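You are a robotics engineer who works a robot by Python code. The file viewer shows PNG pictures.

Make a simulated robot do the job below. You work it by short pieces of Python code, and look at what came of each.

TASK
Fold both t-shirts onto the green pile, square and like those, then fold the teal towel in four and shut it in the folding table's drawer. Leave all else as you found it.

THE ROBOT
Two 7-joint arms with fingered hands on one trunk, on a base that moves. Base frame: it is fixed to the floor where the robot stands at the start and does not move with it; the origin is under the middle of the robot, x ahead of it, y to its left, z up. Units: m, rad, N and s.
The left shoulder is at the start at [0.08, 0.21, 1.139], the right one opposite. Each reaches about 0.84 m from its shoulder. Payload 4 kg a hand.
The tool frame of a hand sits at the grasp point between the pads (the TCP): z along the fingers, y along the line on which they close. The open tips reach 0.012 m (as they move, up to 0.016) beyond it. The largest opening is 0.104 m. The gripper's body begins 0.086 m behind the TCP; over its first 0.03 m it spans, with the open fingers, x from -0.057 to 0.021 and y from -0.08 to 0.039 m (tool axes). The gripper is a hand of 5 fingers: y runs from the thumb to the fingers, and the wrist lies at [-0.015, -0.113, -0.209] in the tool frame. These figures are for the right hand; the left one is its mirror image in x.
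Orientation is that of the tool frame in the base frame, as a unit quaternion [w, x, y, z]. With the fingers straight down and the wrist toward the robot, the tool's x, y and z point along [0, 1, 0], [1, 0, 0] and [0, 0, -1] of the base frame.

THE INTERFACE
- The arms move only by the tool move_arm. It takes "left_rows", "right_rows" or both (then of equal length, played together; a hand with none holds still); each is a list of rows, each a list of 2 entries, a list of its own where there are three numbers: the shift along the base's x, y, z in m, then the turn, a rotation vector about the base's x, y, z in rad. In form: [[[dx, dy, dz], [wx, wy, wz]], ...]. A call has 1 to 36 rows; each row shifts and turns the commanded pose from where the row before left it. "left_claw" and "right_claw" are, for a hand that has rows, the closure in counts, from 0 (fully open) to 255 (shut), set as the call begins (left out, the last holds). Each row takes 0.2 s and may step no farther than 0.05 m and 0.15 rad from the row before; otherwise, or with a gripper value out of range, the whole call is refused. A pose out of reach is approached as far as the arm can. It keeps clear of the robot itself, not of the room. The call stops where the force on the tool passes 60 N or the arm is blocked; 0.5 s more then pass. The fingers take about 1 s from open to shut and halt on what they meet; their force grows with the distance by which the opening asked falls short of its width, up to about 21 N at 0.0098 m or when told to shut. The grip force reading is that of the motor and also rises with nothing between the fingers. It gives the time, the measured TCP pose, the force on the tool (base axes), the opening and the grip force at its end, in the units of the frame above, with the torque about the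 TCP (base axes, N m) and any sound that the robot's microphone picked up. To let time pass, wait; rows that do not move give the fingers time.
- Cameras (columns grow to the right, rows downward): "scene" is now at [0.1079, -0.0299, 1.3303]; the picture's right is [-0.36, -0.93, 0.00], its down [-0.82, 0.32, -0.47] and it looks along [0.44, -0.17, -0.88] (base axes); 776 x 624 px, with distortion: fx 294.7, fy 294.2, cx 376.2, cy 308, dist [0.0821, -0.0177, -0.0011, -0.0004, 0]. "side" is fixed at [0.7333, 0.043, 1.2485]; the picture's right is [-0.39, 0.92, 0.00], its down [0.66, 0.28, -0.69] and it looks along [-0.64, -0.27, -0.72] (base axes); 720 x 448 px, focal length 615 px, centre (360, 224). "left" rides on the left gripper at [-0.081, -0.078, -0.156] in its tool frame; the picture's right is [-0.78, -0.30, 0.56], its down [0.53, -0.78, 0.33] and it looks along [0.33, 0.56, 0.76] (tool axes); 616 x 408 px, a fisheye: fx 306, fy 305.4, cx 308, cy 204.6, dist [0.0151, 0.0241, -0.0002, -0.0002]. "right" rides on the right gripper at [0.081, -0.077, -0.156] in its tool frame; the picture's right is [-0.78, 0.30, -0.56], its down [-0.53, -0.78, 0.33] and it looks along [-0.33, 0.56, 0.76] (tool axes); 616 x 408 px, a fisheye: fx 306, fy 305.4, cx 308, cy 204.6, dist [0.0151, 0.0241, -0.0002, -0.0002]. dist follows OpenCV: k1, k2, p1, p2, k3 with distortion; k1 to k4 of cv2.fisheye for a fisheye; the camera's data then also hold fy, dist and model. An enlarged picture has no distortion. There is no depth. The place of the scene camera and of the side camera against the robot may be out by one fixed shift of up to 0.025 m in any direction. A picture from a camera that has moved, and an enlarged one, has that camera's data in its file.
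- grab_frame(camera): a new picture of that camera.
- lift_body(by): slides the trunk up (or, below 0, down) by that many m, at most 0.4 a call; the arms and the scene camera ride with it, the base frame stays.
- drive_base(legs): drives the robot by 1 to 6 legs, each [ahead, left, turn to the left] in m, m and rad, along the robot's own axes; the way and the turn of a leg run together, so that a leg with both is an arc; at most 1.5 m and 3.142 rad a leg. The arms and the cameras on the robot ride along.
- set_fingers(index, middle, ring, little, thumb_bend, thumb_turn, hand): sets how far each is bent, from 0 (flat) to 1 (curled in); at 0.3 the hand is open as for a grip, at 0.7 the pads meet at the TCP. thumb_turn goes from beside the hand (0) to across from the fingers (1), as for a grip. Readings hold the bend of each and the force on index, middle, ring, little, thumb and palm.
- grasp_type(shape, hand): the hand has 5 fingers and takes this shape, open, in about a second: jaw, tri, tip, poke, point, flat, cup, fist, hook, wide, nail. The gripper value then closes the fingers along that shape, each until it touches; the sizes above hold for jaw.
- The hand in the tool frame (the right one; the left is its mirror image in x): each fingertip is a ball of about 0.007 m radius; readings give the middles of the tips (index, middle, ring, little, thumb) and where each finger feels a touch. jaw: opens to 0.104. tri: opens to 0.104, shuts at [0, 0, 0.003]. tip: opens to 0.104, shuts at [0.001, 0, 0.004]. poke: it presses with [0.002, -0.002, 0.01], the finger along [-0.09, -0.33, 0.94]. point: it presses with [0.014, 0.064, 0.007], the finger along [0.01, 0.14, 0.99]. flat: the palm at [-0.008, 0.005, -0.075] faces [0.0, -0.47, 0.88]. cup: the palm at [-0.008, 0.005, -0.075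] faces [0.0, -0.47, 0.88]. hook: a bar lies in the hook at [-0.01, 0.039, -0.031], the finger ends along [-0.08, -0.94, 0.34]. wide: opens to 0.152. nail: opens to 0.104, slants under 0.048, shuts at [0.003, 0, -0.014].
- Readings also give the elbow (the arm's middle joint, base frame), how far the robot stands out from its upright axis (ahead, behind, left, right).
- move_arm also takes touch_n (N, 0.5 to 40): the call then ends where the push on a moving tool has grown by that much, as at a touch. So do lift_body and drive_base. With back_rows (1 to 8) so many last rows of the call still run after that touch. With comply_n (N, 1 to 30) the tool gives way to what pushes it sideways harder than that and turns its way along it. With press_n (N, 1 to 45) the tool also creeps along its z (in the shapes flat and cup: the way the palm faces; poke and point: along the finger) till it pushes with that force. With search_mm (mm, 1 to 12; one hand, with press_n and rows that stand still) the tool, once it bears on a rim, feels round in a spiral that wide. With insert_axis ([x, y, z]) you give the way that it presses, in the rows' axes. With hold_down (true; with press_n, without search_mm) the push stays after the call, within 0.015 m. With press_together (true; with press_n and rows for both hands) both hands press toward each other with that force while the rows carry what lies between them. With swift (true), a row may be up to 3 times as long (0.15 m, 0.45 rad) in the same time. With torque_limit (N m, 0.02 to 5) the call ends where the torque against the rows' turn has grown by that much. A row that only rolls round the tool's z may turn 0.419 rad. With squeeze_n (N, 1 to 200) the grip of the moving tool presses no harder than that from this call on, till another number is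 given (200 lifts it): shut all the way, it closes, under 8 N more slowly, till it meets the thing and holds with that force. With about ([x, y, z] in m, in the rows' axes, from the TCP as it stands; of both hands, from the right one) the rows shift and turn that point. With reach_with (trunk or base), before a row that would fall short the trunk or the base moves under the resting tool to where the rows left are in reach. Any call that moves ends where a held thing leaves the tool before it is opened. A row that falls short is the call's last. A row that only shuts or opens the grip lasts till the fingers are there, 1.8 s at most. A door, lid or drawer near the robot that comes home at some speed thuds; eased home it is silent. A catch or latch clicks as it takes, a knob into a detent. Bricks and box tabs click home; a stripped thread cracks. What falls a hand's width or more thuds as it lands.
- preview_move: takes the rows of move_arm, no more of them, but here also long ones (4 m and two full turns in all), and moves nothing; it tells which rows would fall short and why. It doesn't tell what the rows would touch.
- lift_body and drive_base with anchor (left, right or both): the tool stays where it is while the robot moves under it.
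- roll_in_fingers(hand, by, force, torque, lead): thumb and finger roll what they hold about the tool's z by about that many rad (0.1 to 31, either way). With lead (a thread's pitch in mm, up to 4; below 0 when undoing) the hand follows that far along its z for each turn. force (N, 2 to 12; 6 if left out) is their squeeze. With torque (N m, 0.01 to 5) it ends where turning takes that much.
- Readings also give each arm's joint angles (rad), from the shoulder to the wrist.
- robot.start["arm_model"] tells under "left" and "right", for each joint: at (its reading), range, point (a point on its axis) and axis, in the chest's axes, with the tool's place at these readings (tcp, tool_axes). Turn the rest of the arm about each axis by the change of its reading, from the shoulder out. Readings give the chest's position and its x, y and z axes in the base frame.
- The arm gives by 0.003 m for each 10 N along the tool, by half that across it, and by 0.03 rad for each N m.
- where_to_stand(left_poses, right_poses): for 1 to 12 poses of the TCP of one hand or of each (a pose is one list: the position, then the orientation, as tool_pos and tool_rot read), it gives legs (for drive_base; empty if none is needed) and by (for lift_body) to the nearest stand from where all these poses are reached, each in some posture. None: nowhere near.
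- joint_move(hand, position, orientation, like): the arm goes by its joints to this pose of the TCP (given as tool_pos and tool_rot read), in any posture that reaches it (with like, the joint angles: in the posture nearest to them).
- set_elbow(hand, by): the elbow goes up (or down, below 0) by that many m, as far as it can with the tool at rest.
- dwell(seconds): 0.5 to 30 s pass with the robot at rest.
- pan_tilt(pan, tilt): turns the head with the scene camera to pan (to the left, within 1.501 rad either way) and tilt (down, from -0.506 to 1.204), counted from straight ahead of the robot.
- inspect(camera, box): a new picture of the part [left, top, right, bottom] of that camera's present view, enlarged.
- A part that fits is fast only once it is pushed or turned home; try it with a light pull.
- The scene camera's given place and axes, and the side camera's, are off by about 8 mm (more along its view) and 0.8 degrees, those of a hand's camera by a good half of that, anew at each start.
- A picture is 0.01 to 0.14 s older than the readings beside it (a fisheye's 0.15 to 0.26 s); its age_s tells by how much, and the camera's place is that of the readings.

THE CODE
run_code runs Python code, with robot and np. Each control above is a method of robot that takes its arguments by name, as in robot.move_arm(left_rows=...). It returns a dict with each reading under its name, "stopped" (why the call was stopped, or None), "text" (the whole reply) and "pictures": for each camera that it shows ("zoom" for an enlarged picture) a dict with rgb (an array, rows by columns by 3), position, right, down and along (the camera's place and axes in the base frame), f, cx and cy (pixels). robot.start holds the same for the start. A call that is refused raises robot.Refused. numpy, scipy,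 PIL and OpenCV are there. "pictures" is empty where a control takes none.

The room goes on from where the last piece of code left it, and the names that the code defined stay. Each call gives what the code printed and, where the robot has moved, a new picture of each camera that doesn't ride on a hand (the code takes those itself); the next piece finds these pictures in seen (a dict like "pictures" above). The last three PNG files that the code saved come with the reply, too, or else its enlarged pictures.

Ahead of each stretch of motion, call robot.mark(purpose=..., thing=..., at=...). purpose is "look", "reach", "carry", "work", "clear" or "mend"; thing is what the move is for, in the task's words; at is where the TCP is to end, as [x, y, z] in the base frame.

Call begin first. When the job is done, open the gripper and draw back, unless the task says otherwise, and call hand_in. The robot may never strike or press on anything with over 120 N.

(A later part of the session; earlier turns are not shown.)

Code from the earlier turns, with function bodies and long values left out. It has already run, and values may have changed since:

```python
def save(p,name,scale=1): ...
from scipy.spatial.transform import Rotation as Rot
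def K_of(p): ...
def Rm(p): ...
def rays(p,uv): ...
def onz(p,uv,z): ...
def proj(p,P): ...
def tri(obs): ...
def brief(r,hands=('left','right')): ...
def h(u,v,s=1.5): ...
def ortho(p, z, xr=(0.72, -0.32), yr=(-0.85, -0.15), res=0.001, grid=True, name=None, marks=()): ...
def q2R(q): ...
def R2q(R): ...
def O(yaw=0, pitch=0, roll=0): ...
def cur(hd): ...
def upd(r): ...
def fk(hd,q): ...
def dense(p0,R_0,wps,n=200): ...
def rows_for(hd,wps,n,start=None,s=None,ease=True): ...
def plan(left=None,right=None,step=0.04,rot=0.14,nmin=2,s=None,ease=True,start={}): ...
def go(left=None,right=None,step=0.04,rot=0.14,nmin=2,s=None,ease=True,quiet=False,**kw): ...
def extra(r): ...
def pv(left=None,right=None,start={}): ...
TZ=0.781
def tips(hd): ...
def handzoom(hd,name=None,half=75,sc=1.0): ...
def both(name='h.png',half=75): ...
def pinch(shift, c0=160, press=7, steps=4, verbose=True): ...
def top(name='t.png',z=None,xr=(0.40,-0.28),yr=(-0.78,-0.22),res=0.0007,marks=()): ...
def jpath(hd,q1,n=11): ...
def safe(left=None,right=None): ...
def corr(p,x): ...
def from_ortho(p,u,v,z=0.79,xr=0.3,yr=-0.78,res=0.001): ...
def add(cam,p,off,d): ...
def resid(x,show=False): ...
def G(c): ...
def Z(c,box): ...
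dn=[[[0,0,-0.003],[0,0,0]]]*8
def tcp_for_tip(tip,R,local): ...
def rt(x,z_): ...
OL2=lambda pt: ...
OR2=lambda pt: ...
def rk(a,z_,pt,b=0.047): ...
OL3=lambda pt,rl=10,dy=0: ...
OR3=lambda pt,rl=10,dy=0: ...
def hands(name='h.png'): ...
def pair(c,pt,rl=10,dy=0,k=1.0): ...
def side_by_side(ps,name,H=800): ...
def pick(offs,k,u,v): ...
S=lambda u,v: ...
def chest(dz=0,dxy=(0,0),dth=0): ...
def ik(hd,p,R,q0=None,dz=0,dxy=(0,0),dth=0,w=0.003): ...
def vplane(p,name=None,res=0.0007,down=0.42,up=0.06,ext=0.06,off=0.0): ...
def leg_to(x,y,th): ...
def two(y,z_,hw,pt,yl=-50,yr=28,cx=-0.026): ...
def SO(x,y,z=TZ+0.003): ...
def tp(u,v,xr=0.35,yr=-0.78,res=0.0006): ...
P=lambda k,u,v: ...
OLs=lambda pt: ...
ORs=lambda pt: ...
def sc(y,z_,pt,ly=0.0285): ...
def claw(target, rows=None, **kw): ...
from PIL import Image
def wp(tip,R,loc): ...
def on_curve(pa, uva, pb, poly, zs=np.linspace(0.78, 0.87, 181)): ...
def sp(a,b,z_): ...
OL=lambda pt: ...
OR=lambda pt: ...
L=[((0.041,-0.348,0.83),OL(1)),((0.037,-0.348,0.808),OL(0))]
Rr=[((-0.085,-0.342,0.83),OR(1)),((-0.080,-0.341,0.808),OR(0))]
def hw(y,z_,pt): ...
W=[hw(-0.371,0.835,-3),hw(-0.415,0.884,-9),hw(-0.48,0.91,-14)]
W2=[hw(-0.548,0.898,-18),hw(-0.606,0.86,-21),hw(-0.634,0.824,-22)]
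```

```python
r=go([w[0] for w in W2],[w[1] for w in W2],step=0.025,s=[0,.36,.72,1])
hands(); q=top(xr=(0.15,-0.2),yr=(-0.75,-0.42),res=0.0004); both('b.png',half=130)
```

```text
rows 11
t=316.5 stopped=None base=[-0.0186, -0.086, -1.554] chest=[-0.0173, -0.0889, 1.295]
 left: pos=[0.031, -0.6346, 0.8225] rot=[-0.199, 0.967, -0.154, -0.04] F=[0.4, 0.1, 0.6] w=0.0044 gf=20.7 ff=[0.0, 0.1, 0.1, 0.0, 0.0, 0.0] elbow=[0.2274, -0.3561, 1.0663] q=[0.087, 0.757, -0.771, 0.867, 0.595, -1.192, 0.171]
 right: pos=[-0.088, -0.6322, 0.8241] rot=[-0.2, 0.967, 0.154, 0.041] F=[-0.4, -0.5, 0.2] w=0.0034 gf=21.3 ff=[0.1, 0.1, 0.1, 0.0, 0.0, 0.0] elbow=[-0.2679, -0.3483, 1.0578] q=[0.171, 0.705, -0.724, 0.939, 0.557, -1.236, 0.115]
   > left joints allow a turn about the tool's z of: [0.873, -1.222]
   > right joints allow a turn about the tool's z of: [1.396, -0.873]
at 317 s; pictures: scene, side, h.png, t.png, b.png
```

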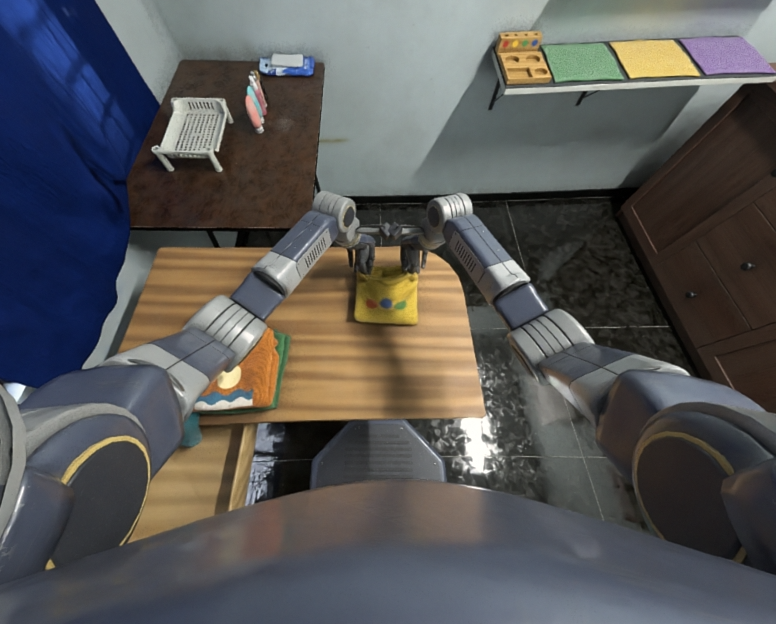

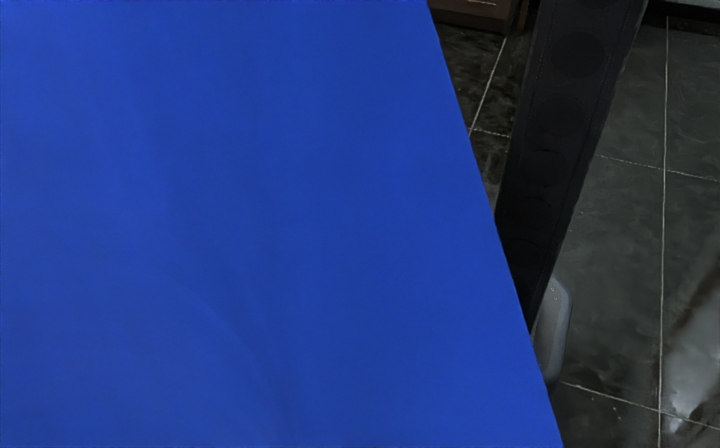

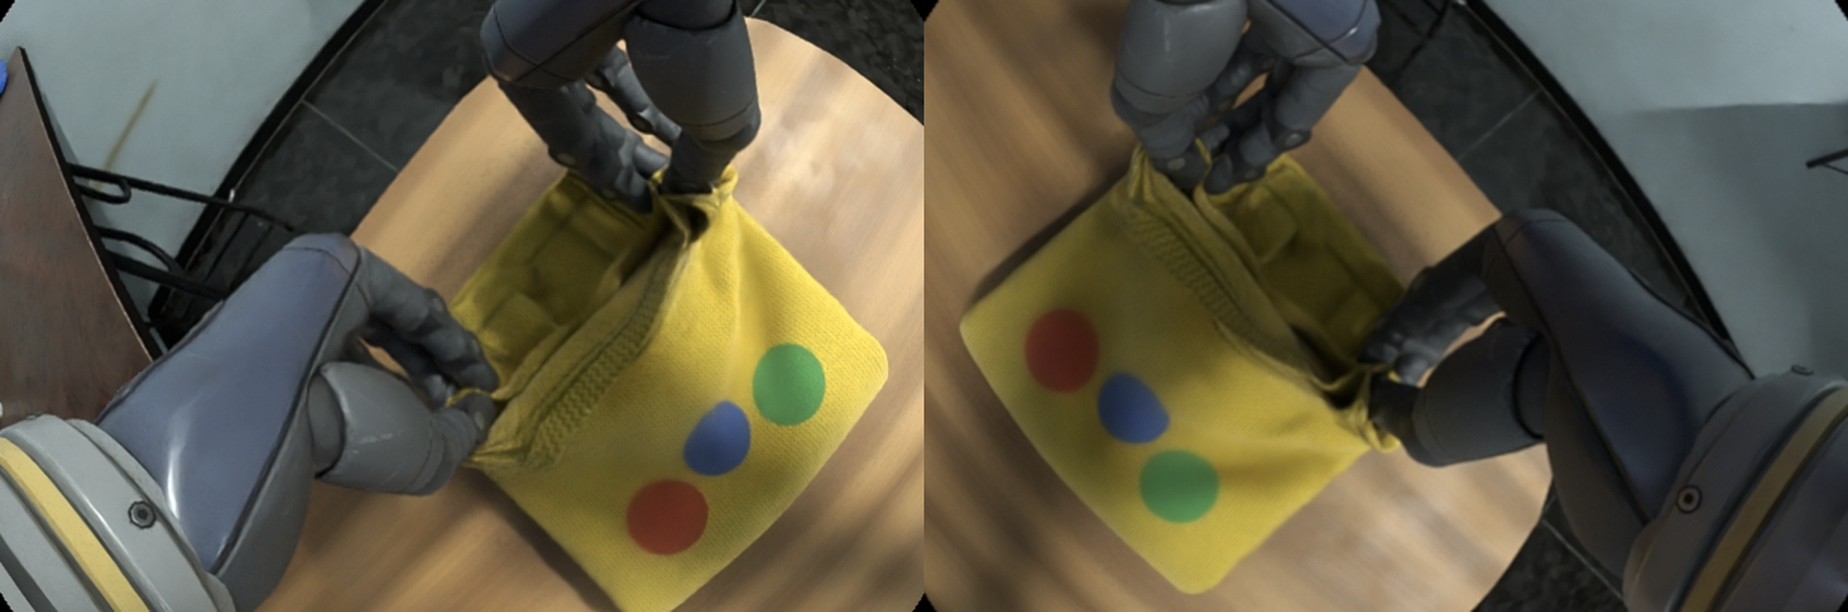

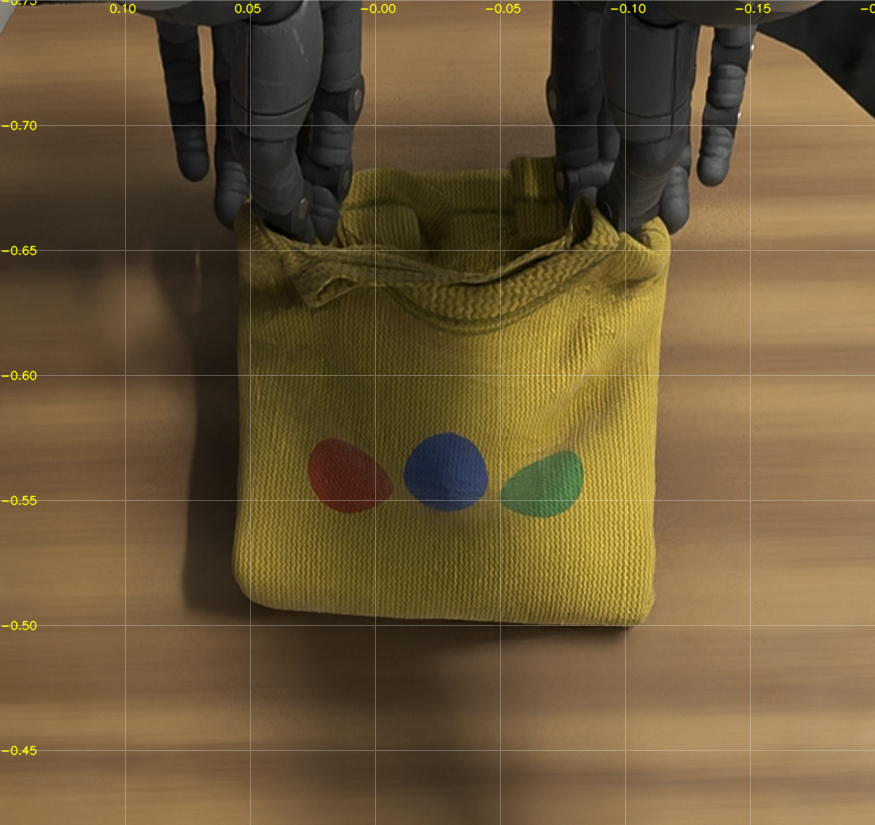

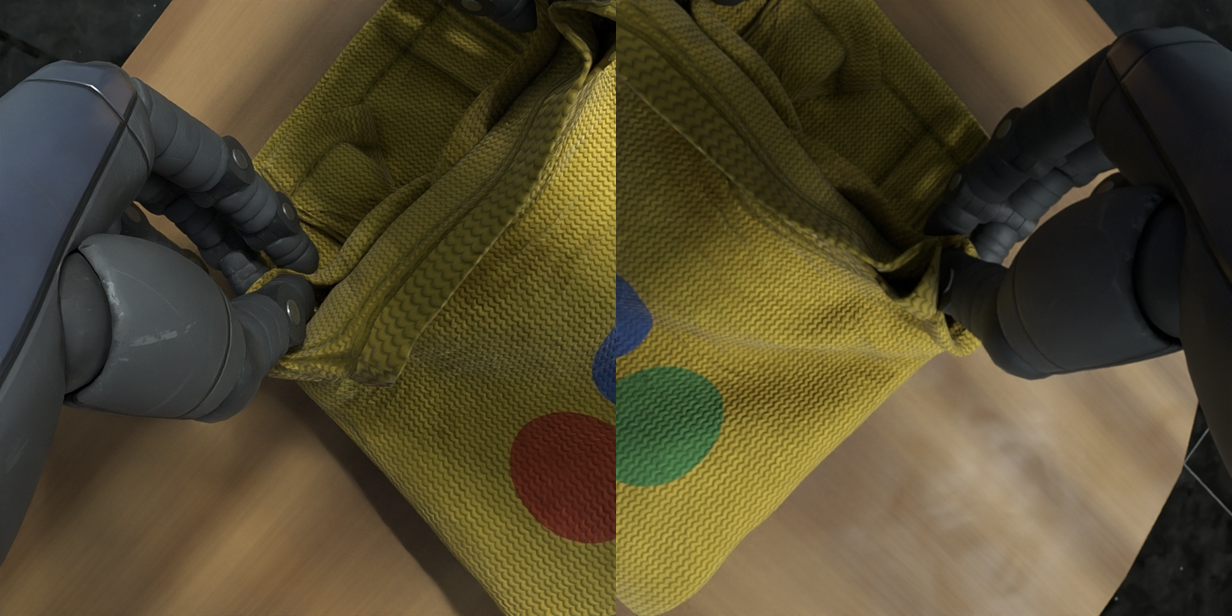

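```python
robot.mark(purpose="work", thing="yellow t-shirt", at=[-0.089,-0.69,0.825])
L=[((0.030,-0.658,0.822),OL(-14)),((0.030,-0.69,0.826),OL(-3))]
Rr=[((-0.089,-0.656,0.822),OR(-14)),((-0.090,-0.688,0.826),OR(-3))]
if safe(L,Rr):
    r=go(L,Rr,step=0.016,s=[0,.5,1],left_claw=160,right_claw=160)
    a,b=hands(); q=top(xr=(0.15,-0.2),yr=(-0.75,-0.42),res=0.0004)
    za=Z('left',[300,130,560,400]); zb=Z('right',[56,100,316,370]); o1=side_by_side([za,zb],'a.png',800)
    print(tips('left').round(3),tips('right').round(3))
```

```text
rows 5
t=317.9 stopped=None base=[-0.0186, -0.086, -1.554] chest=[-0.0172, -0.0888, 1.2951]
 left: pos=[0.0294, -0.6902, 0.8281] rot=[-0.041, 0.981, -0.173, -0.074] F=[0.6, -0.6, -0.9] w=0.0398 gf=0.0 ff=[0.0, 0.0, 0.0, 0.0, 0.1, 0.0] elbow=[0.237, -0.3343, 1.0528] q=[0.15, 0.684, -0.738, 0.909, 0.572, -0.862, 0.052]
 right: pos=[-0.0903, -0.6888, 0.8262] rot=[-0.042, 0.982, 0.171, 0.073] F=[0.3, -0.5, 1.2] w=0.0386 gf=0.2 ff=[0.0, 0.0, 0.0, 0.0, 0.0, 0.0] elbow=[-0.275, -0.3253, 1.0435] q=[0.236, 0.63, -0.686, 0.97, 0.56, -0.901, -0.031]
   > left joints allow a turn about the tool's z of: [0.873, -1.396]
   > right joints allow a turn about the tool's z of: [1.571, -0.873]
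[[ 0.014 -0.713  0.823]
 [ 0.03  -0.719  0.821]
 [ 0.046 -0.725  0.822]
 [ 0.061 -0.733  0.831]
 [ 0.039 -0.664  0.826]] [[-0.076 -0.711  0.822]
 [-0.091 -0.717  0.818]
 [-0.107 -0.724  0.819]
 [-0.122 -0.732  0.83 ]
 [-0.1   -0.663  0.825]]
at 318 s; pictures: scene, side, h.png, t.png, a.png
```

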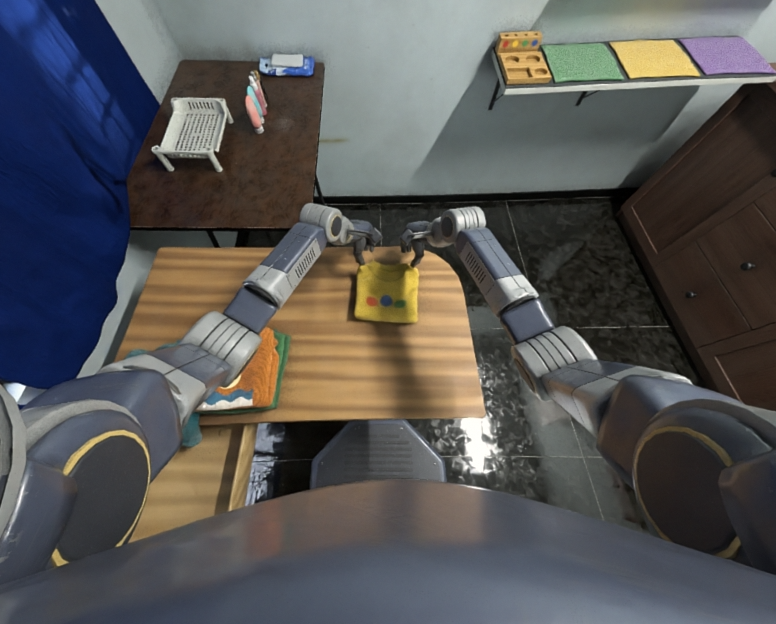

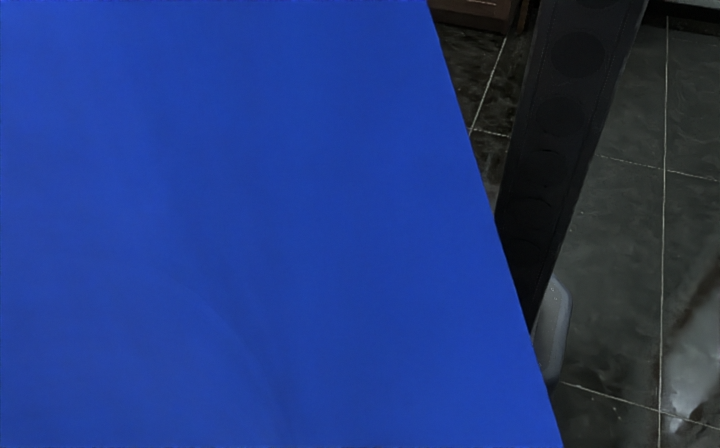

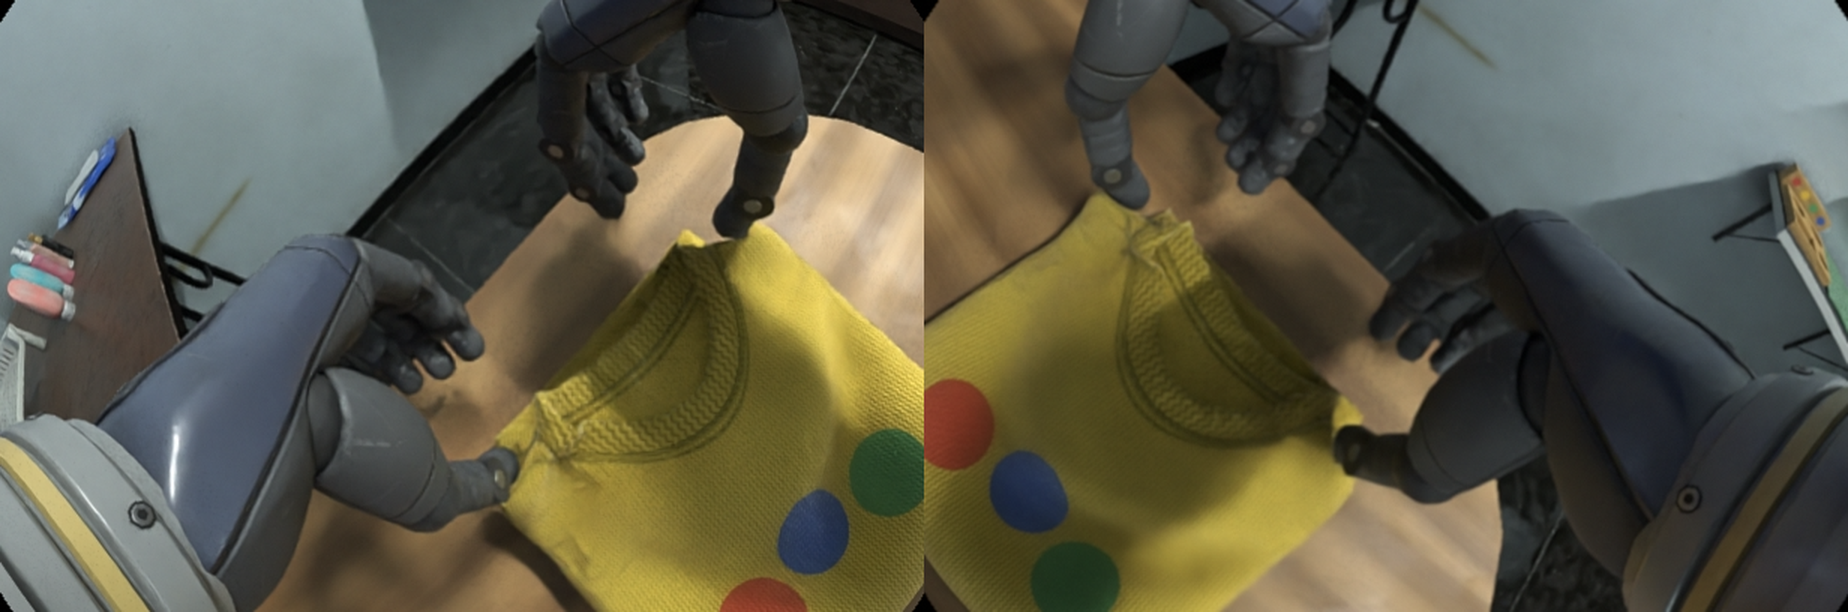

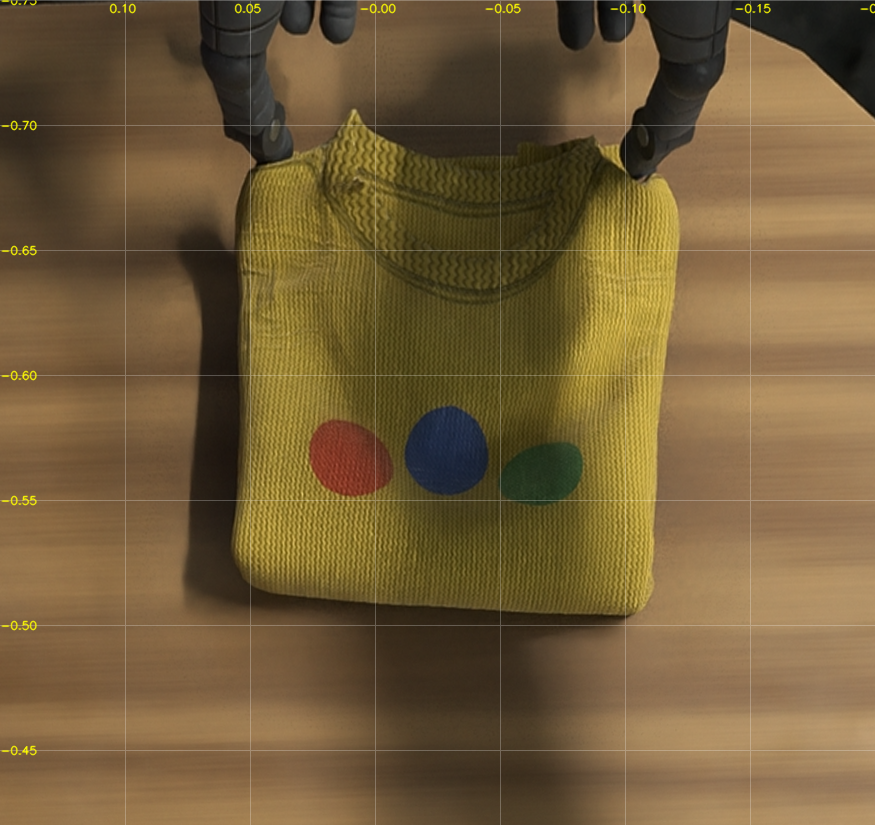

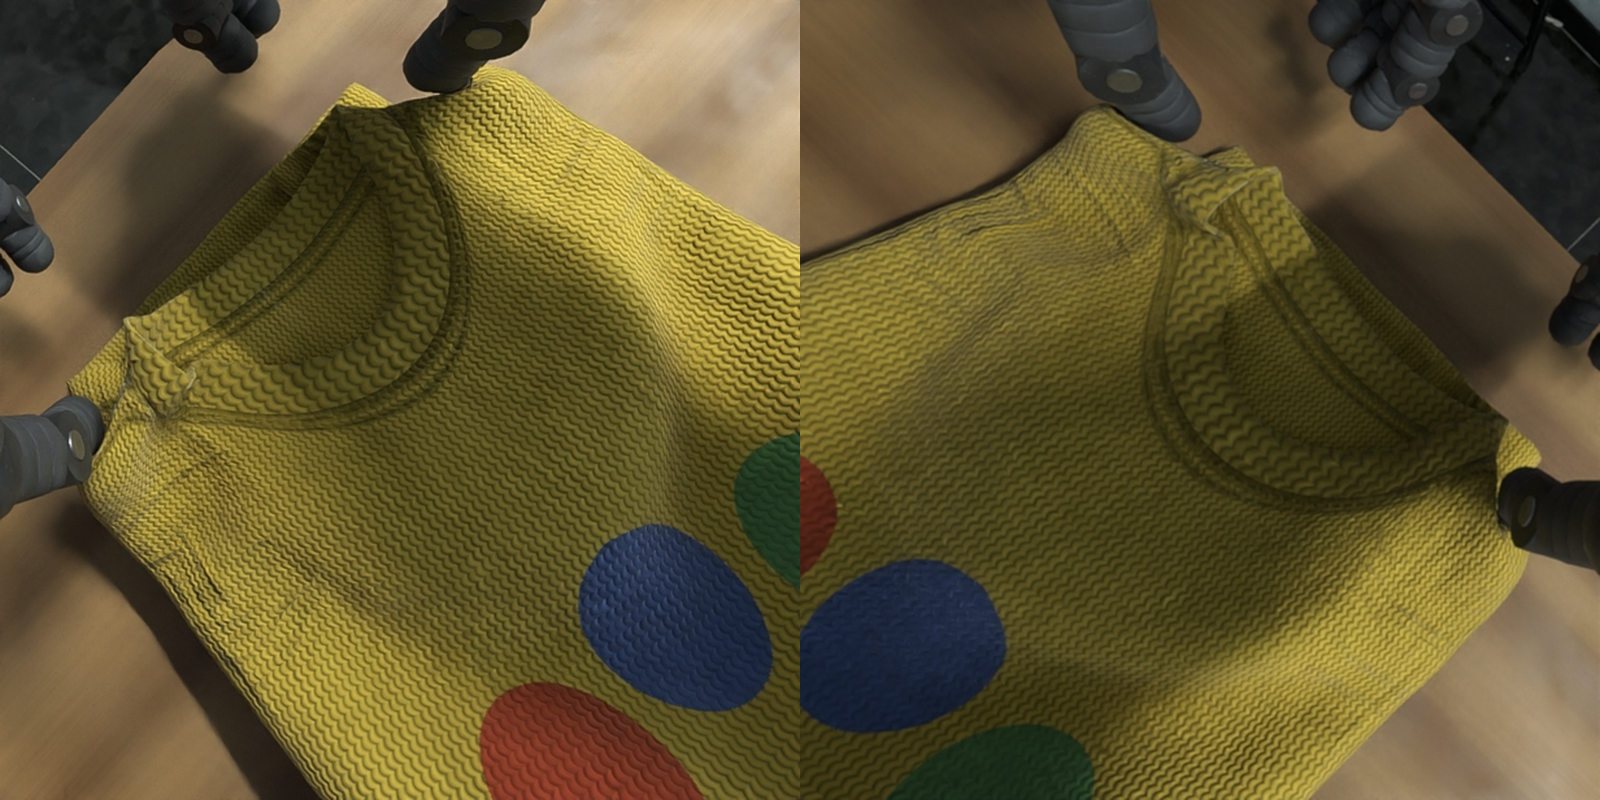

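```python
def fo(q_,u,v,xr0=0.15,yr0=-0.75,res=0.0004,z_=TZ+0.003): return (q_,proj(q_,[(xr0-u*res,yr0+v*res,z_)])[0])
P=lambda k,u,v: ([za,zb][k],pick(o1,k,u,v))
for n_,o in dict(colL=[P(0,128,320),P(1,1277,170),fo(q,354,111)],shL=[P(0,85,490),P(1,1098,108),fo(q,250,168)],colR=[P(0,340,108),P(1,1505,423),fo(q,594,139)],
   neck=[P(0,400,375),P(1,1250,490),fo(q,470,302)],blue=[P(0,675,617),P(1,900,646),fo(q,446,451)],hemR=[P(0,355,84),P(1,1540,455)],hemL=[P(0,68,382),P(1,1240,148)]).items():
    X,e=tri(o); print(n_,X.round(3),np.round(e,4))
for n_,uv in dict(nL=(245,585),nR=(645,608),L1=(234,540),R1=(653,570),shR=(676,195),L2=(237,250)).items():
    print(n_,[onz(q,[fo(q,*uv)[1]],z_)[0].round(3).tolist() for z_ in (0.795,0.81)])
```

```text
colL [ 0.007 -0.669  0.834] [0.0012 0.001  0.0005]
shL [ 0.045 -0.648  0.831] [0.0025 0.0018 0.002 ]
colR [-0.084 -0.676  0.809] [0.0009 0.0004 0.0006]
neck [-0.04  -0.618  0.795] [0.0062 0.0082 0.0042]
blue [-0.028 -0.555  0.812] [0.0008 0.0008 0.0004]
hemR [-0.102 -0.685  0.79 ] [0.0006 0.0006]
hemL [ 0.038 -0.683  0.791] [0.0008 0.0008]
nL [[0.051, -0.511, 0.795], [0.05, -0.504, 0.81]]
nR [[-0.106, -0.502, 0.795], [-0.104, -0.495, 0.81]]
L1 [[0.055, -0.529, 0.795], [0.054, -0.521, 0.81]]
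R1 [[-0.11, -0.517, 0.795], [-0.107, -0.51, 0.81]]
shR [[-0.119, -0.665, 0.795], [-0.116, -0.654, 0.81]]
L2 [[0.054, -0.643, 0.795], [0.053, -0.633, 0.81]]
at 318 s; pictures: none, as the robot has not moved
```

```python
robot.mark(purpose="reach", thing="yellow t-shirt", at=[-0.086,-0.66,0.797])
L=[((0.030,-0.692,0.852),OL3(-3,10,-2)),((0.026,-0.668,0.855),OL3(-4,10,-2)),((0.024,-0.664,0.815),OL3(-5,10,-2))]
Rr=[((-0.091,-0.690,0.852),OR3(-3,10,-2)),((-0.088,-0.664,0.855),OR3(-4,10,-2)),((-0.086,-0.660,0.815),OR3(-5,10,-2))]
if safe(L,Rr):
    r=go(L[:1],Rr[:1],step=0.025,quiet=True)
    r=go(L[1:],Rr[1:],s=[0,.42,1],step=0.022,left_claw=125,right_claw=125,quiet=True)
    r=upd(robot.move_arm(left_rows=dn+dn[:2],right_rows=dn+dn[:2],touch_n=3)); brief(r)
    both('a.png',half=100); print(tips('left').round(3),tips('right').round(3)); q=top(xr=(0.15,-0.2),yr=(-0.75,-0.42),res=0.0004)
```

```text
> left joints allow a turn about the tool's z of: [1.047, -1.571]
   > right joints allow a turn about the tool's z of: [1.571, -1.222]
   > left joints allow a turn about the tool's z of: [1.047, -1.571]
   > right joints allow a turn about the tool's z of: [1.571, -1.222]
t=322.5 stopped=stopped in row 8 (right hand): the force on the tool changed by as much as was asked; the commanded pose now lies on the row's line, as far along as the tool got base=[-0.0186, -0.086, -1.554] chest=[-0.0166, -0.0884, 1.2945]
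 left: pos=[0.0238, -0.6629, 0.7968] rot=[-0.058, 0.984, -0.149, -0.078] F=[-0.2, 0.3, 1.6] w=0.0531 gf=0.1 ff=[0.0, 1.0, 0.0, 0.1, 0.1, 0.1] elbow=[0.2339, -0.3181, 1.0403] q=[0.15, 0.611, -0.763, 0.929, 0.506, -0.84, 0.145]
 right: pos=[-0.0857, -0.6599, 0.7972] rot=[-0.053, 0.988, 0.117, 0.081] F=[0.5, 0.4, 1.7] w=0.0527 gf=0.0 ff=[0.0, 0.0, 0.0, 0.0, 0.0, 0.0] elbow=[-0.2694, -0.2991, 1.0317] q=[0.244, 0.532, -0.714, 1.021, 0.436, -0.871, 0.145]
[[ 0.007 -0.692  0.79 ]
 [ 0.024 -0.697  0.788]
 [ 0.04  -0.703  0.788]
 [ 0.055 -0.71   0.798]
 [ 0.034 -0.63   0.797]] [[-0.072 -0.69   0.791]
 [-0.088 -0.694  0.789]
 [-0.104 -0.699  0.79 ]
 [-0.119 -0.705  0.799]
 [-0.094 -0.626  0.797]]
at 323 s; pictures: scene, side, a.png, t.png
```

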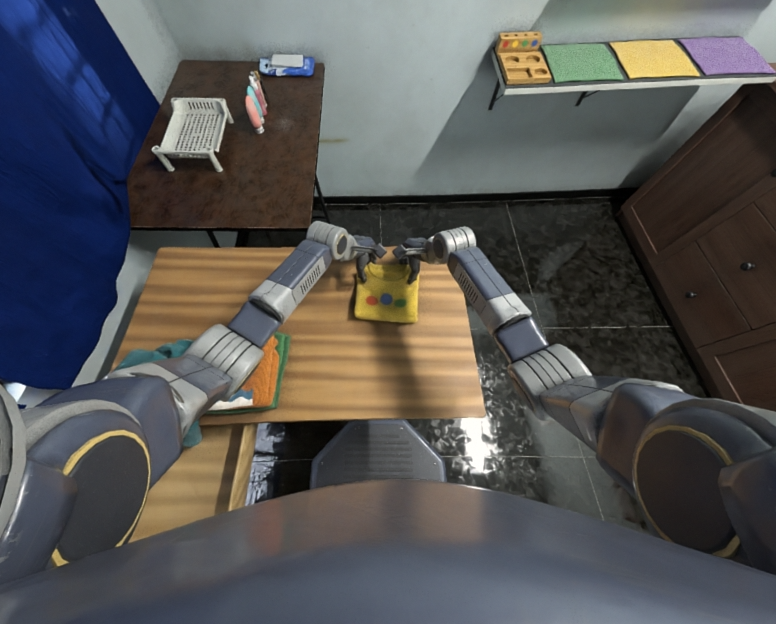

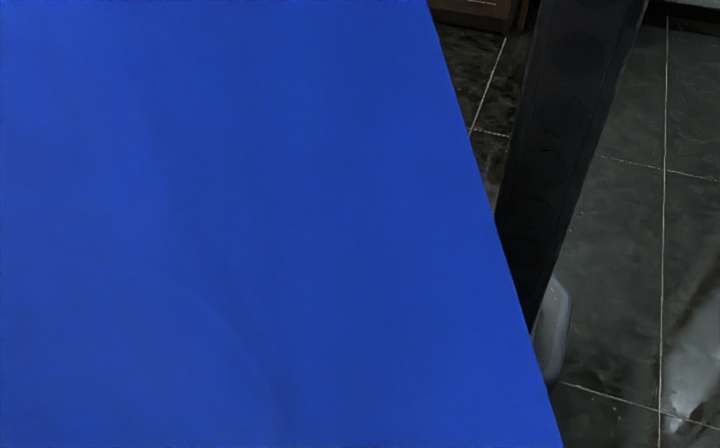

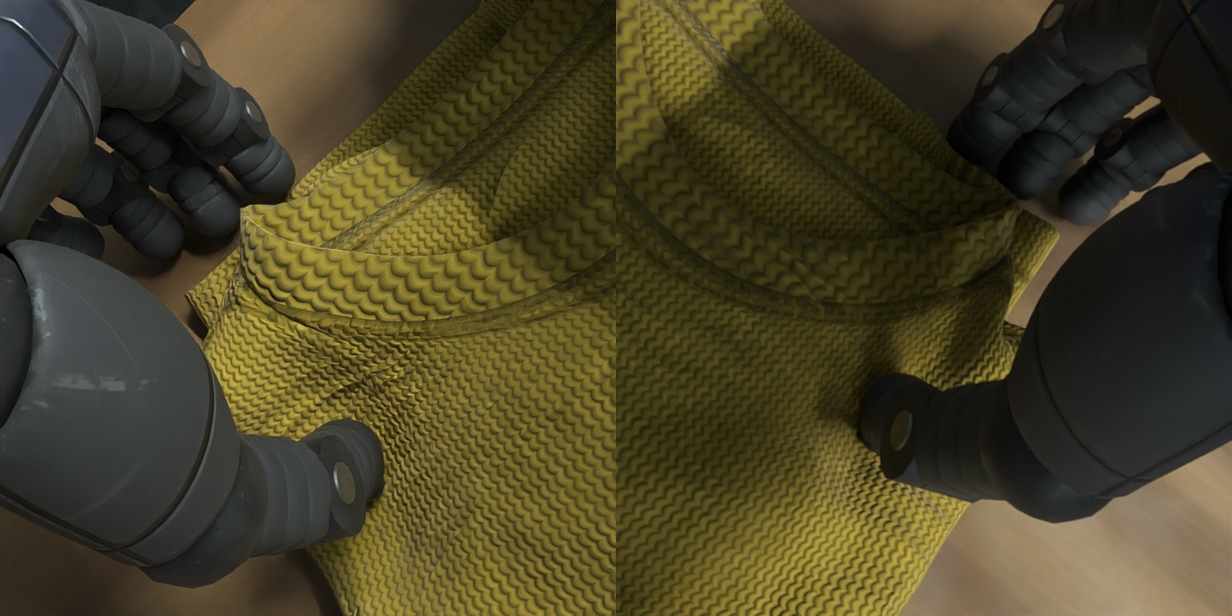

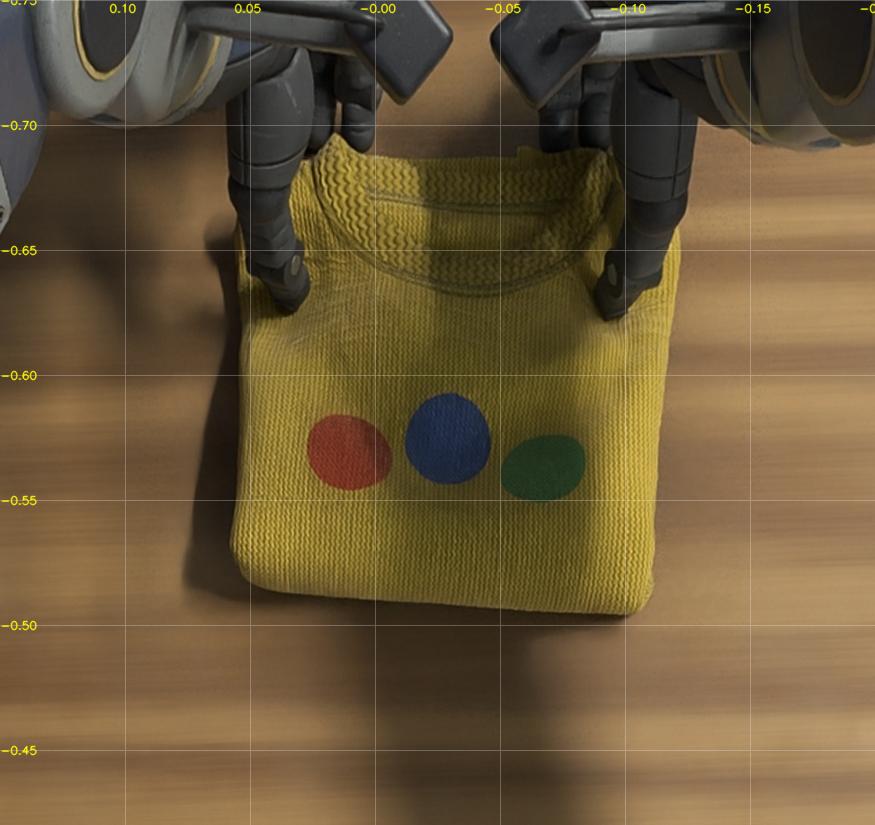

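```python
robot.mark(purpose="work", thing="yellow t-shirt", at=[-0.086,-0.64,0.797])
r=pinch({'left':(0.001,0.020),'right':(0.001,0.020)},c0=125,steps=4,press=5)
both('a.png',half=100); q=top(xr=(0.15,-0.2),yr=(-0.75,-0.42),res=0.0004)
PG={hd:cur(hd)[0] for hd in ('left','right')}; print(PG)
```

```text
t=323.5 stopped=None base=[-0.0186, -0.086, -1.554] chest=[-0.0163, -0.0868, 1.296]
 left: pos=[0.0238, -0.6626, 0.7963] rot=[-0.057, 0.984, -0.151, -0.076] F=[0.2, 0.9, 4.7] w=0.0526 gf=0.0 ff=[0.0, 4.2, 0.0, 0.0, 0.0, 0.1] elbow=[0.235, -0.3191, 1.0407] q=[0.15, 0.609, -0.763, 0.925, 0.504, -0.831, 0.145]
 right: pos=[-0.0852, -0.6601, 0.7973] rot=[-0.052, 0.988, 0.117, 0.081] F=[0.3, -0.1, 6.5] w=0.053 gf=0.0 ff=[0.0, 3.2, 0.0, 0.0, 0.1, 0.0] elbow=[-0.2702, -0.2966, 1.0296] q=[0.243, 0.532, -0.712, 1.014, 0.438, -0.862, 0.143]
   > left joints allow a turn about the tool's z of: [0.873, -1.396]
   > right joints allow a turn about the tool's z of: [1.571, -1.047]
157 324.5 None [('left', [0.0239, -0.6564, 0.7957], [0.0, 0.5, 2.1], 0.0343, 8.6, [0.0, 0.0, 1.4, 0.1, 0.1, 0.1]), ('right', [-0.0854, -0.6551, 0.795], [-0.7, 0.8, 1.7], 0.0345, 9.9, [0.0, 0.0, 0.0, 0.0, 0.1, 0.0])]
190 325.7 None [('left', [0.0241, -0.6522, 0.794], [-0.6, -0.4, 3.4], 0.0262, 1.1, [0.0, 0.4, 0.1, 0.0, 0.0, 0.0]), ('right', [-0.0839, -0.6504, 0.7966], [0.8, -1.1, 2.6], 0.0244, 0.8, [0.0, 0.0, 0.1, 0.0, 0.0, 0.1])]
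222 326.8 None [('left', [0.0232, -0.6466, 0.7929], [-0.1, -0.5, 2.9], 0.0152, 11.5, [0.0, 0.0, 0.1, 0.0, 0.0, 0.0]), ('right', [-0.0838, -0.6457, 0.7957], [0.1, -0.2, 4.6], 0.0155, 12.3, [0.0, 0.0, 0.0, 0.0, 0.0, 0.0])]
255 327.9 None [('left', [0.0253, -0.6425, 0.7944], [-0.8, -1.7, 3.5], 0.0096, 20.9, [0.0, 0.0, 0.0, 0.1, 0.0, 0.0]), ('right', [-0.0838, -0.6409, 0.7976], [-0.9, -2.0, 5.6], 0.0078, 20.8, [0.0, 0.0, 0.0, 0.0, 0.1, 0.1])]
{'left': array([ 0.0253, -0.6425,  0.7944]), 'right': array([-0.0838, -0.6409,  0.7976])}
at 328 s; pictures: scene, side, a.png, t.png
```

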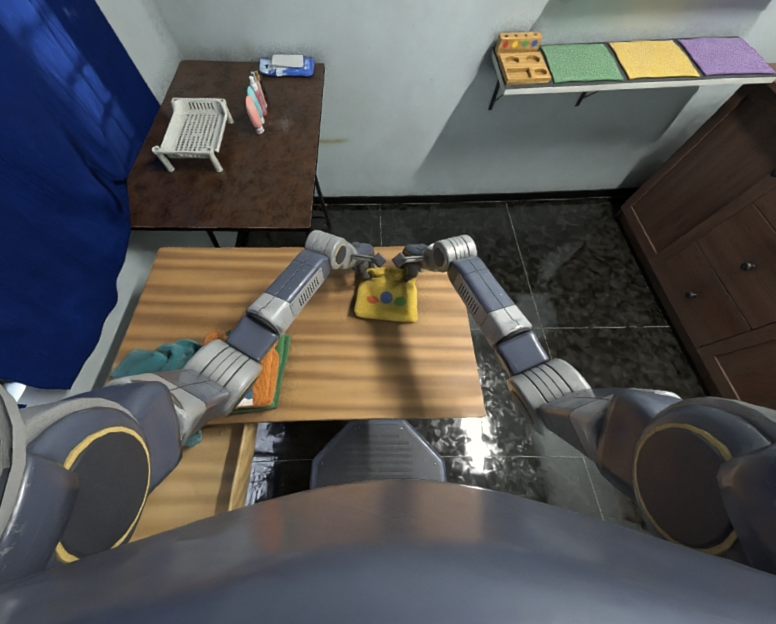

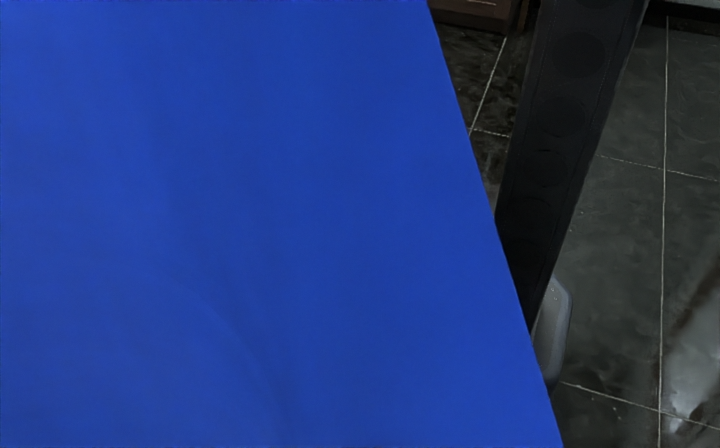

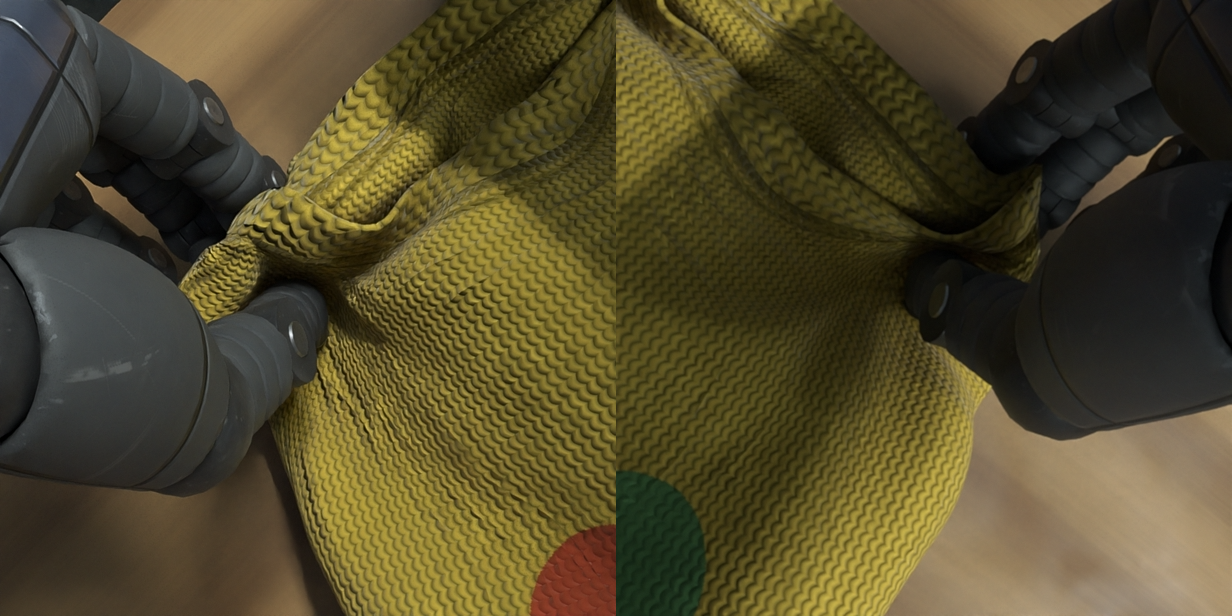

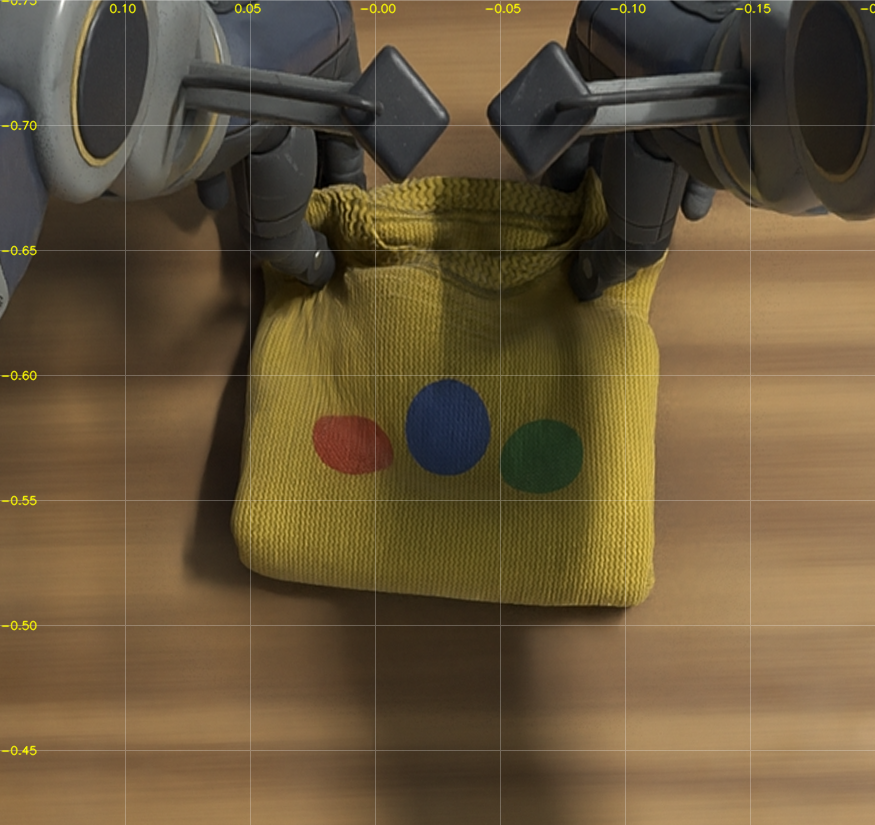

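```python
robot.mark(purpose="carry", thing="yellow t-shirt", at=[0.248,-0.42,0.865])
r=upd(robot.lift_body(by=0.09)); brief(r); extra(r)
hands(); q=top(xr=(0.2,-0.2),yr=(-0.78,-0.42),res=0.0005)
```

```text
t=329.8 stopped=None base=[-0.0186, -0.086, -1.554] chest=[-0.0172, -0.0881, 1.3864]
 left: pos=[0.025, -0.6426, 0.8809] rot=[-0.057, 0.984, -0.15, -0.078] F=[0.2, -0.2, -0.6] w=0.0048 gf=8.8 ff=[0.0, 0.0, 0.0, 0.1, 0.0, 0.0] elbow=[0.2364, -0.2956, 1.1204] q=[0.19, 0.534, -0.773, 1.021, 0.452, -0.855, 0.159]
 right: pos=[-0.0833, -0.6393, 0.8827] rot=[-0.053, 0.988, 0.118, 0.081] F=[0.0, -0.5, -0.6] w=0.0055 gf=9.5 ff=[0.0, 0.0, 0.1, 0.0, 0.0, 0.0] elbow=[-0.2706, -0.2797, 1.1098] q=[0.278, 0.459, -0.723, 1.105, 0.389, -0.887, 0.154]
at 330 s; pictures: scene, side, h.png, t.png
```

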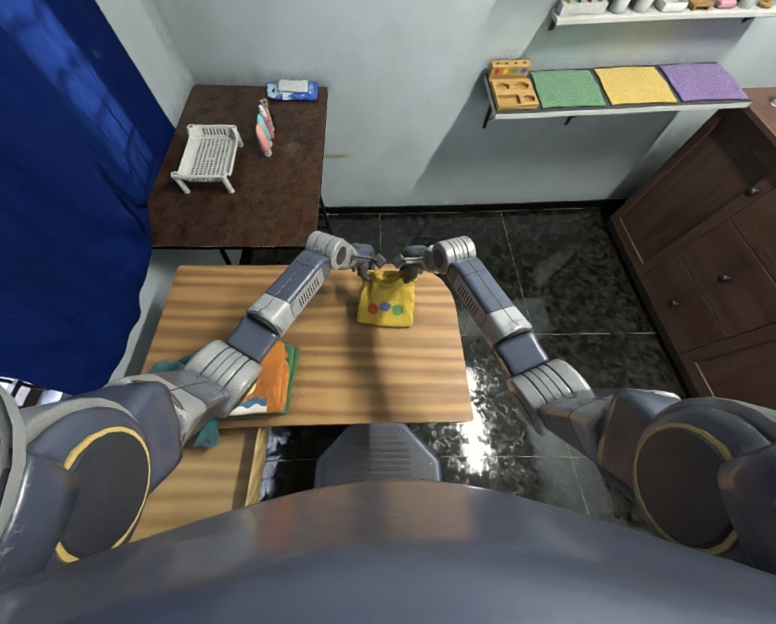

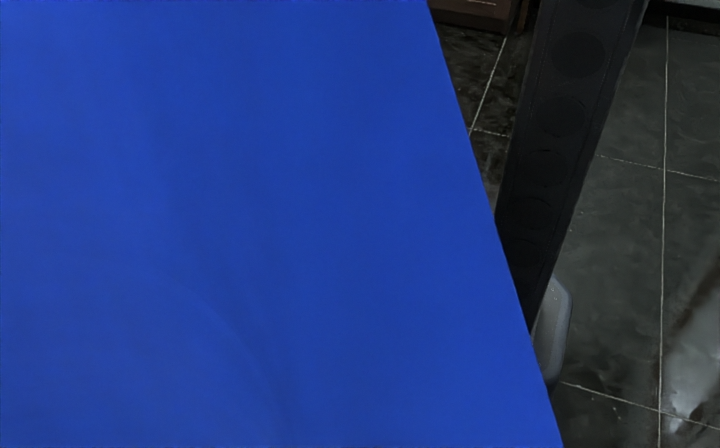

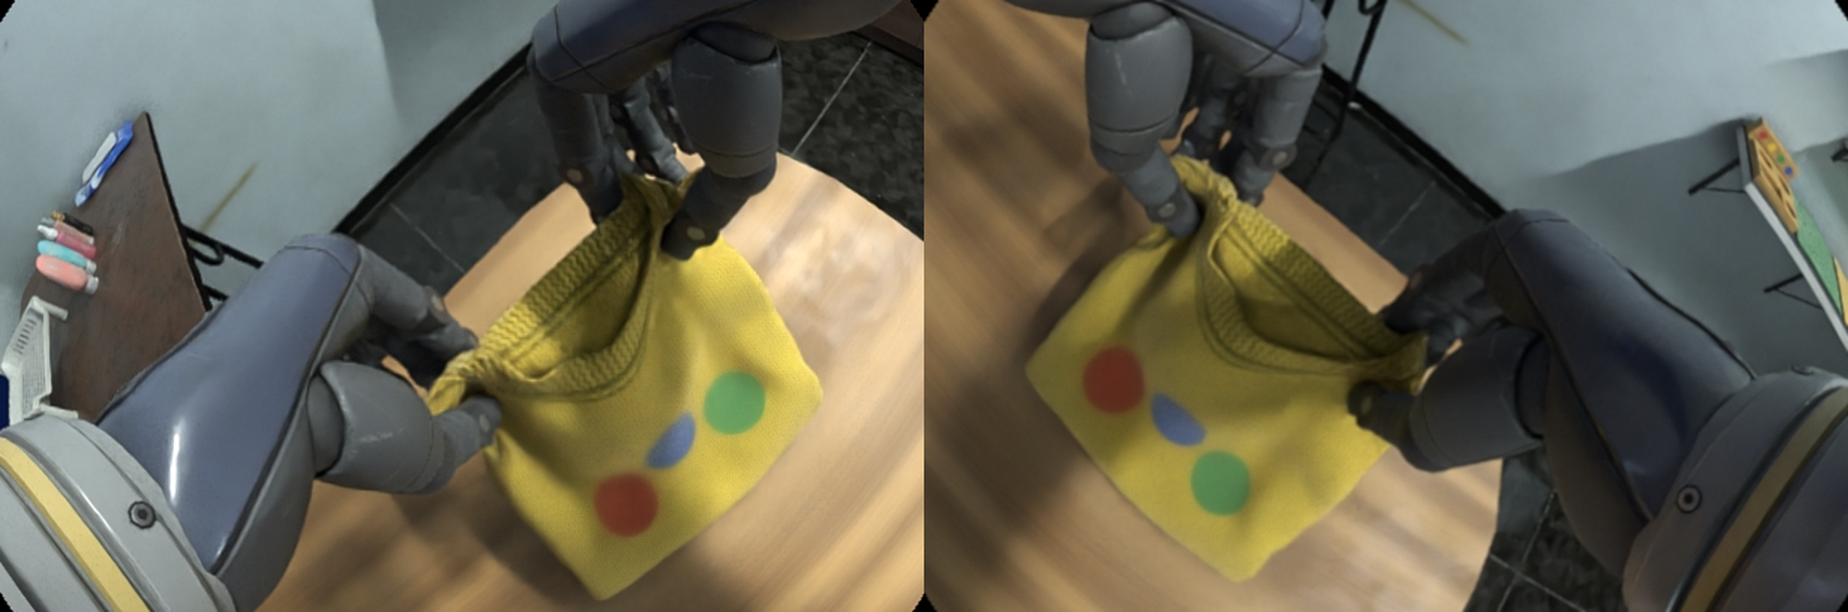

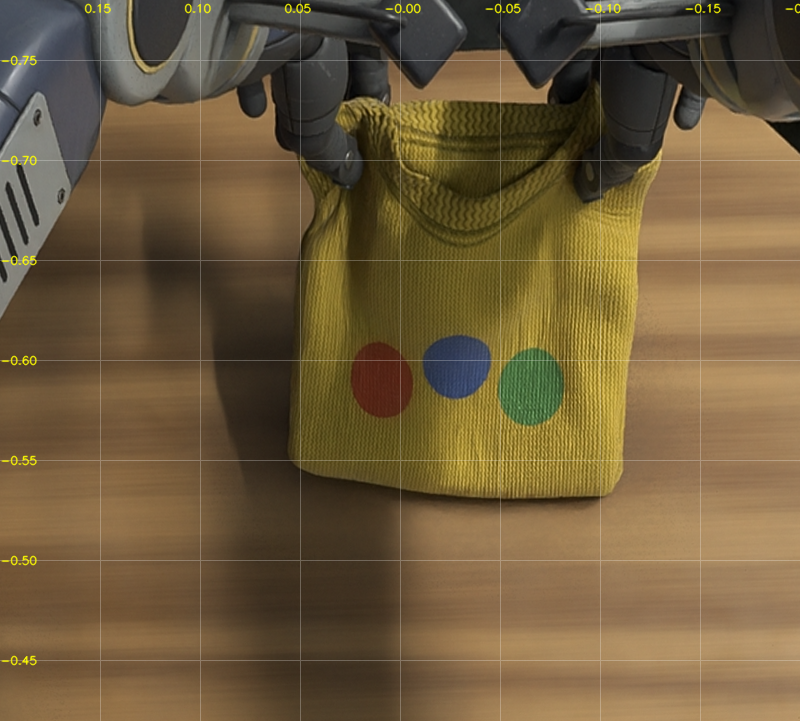

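```python
dL=(PG['left']-PG['right'])/2; dL[2]=-0.001; print(dL)
def pair(c,pt,rl=10,dy=0,k=1.0):
    d=Rot.from_euler('z',dy,degrees=True).apply(dL)*k
    return (np.array(c)+d,OL3(pt,rl,dy-2)),(np.array(c)-d,OR3(pt,rl,dy-2))
W=[pair((-0.012,-0.61,0.94),-5,10,1,1.02),pair((0.06,-0.53,0.995),-5,11,2,1.04)]
W1=[pair((0.20,-0.40,1.02),-5,12,3.5,1.04),pair((0.301,-0.318,1.015),-5,12,4.5,1.04)]
W2=[pair((0.301,-0.375,0.95),-9,13,4.5,1.04),pair((0.303,-0.42,0.866),-13,14,4.5,1.04)]
ok=safe([w[0] for w in W+W1+W2],[w[1] for w in W+W1+W2]); print(ok)
if ok:
    r=go([w[0] for w in W],[w[1] for w in W],step=0.03,s=[0,.4,1],left_claw=255,right_claw=255)
    a,b=hands(); q=top(xr=(0.45,-0.15),yr=(-0.78,-0.22),res=0.0007)
```

```text
[ 0.05455 -0.0008  -0.001  ]
True
rows 8
t=332.0 stopped=None base=[-0.0186, -0.086, -1.554] chest=[-0.0156, -0.0875, 1.3858]
 left: pos=[0.1165, -0.5296, 0.9964] rot=[-0.055, 0.985, -0.133, -0.09] F=[-0.6, 0.2, -0.4] w=0.0031 gf=9.6 ff=[0.1, 0.1, 0.0, 0.0, 0.0, 0.0] elbow=[0.2183, -0.1746, 1.0864] q=[0.621, 0.136, -0.684, 1.815, 0.356, -1.388, -0.103]
 right: pos=[0.0036, -0.5311, 0.9973] rot=[-0.059, 0.985, 0.135, 0.089] F=[-0.1, 0.0, -0.3] w=0.0055 gf=9.4 ff=[0.0, 0.0, 0.0, 0.0, 0.1, 0.0] elbow=[-0.2543, -0.2373, 1.0953] q=[0.175, 0.298, -0.784, 1.691, 0.161, -1.318, 0.459]
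   > left joints allow a turn about the tool's z of: [3.316, -1.396]
   > right joints allow a turn about the tool's z of: [1.396, -3.316]
at 334 s; pictures: scene, side, h.png, t.png
```

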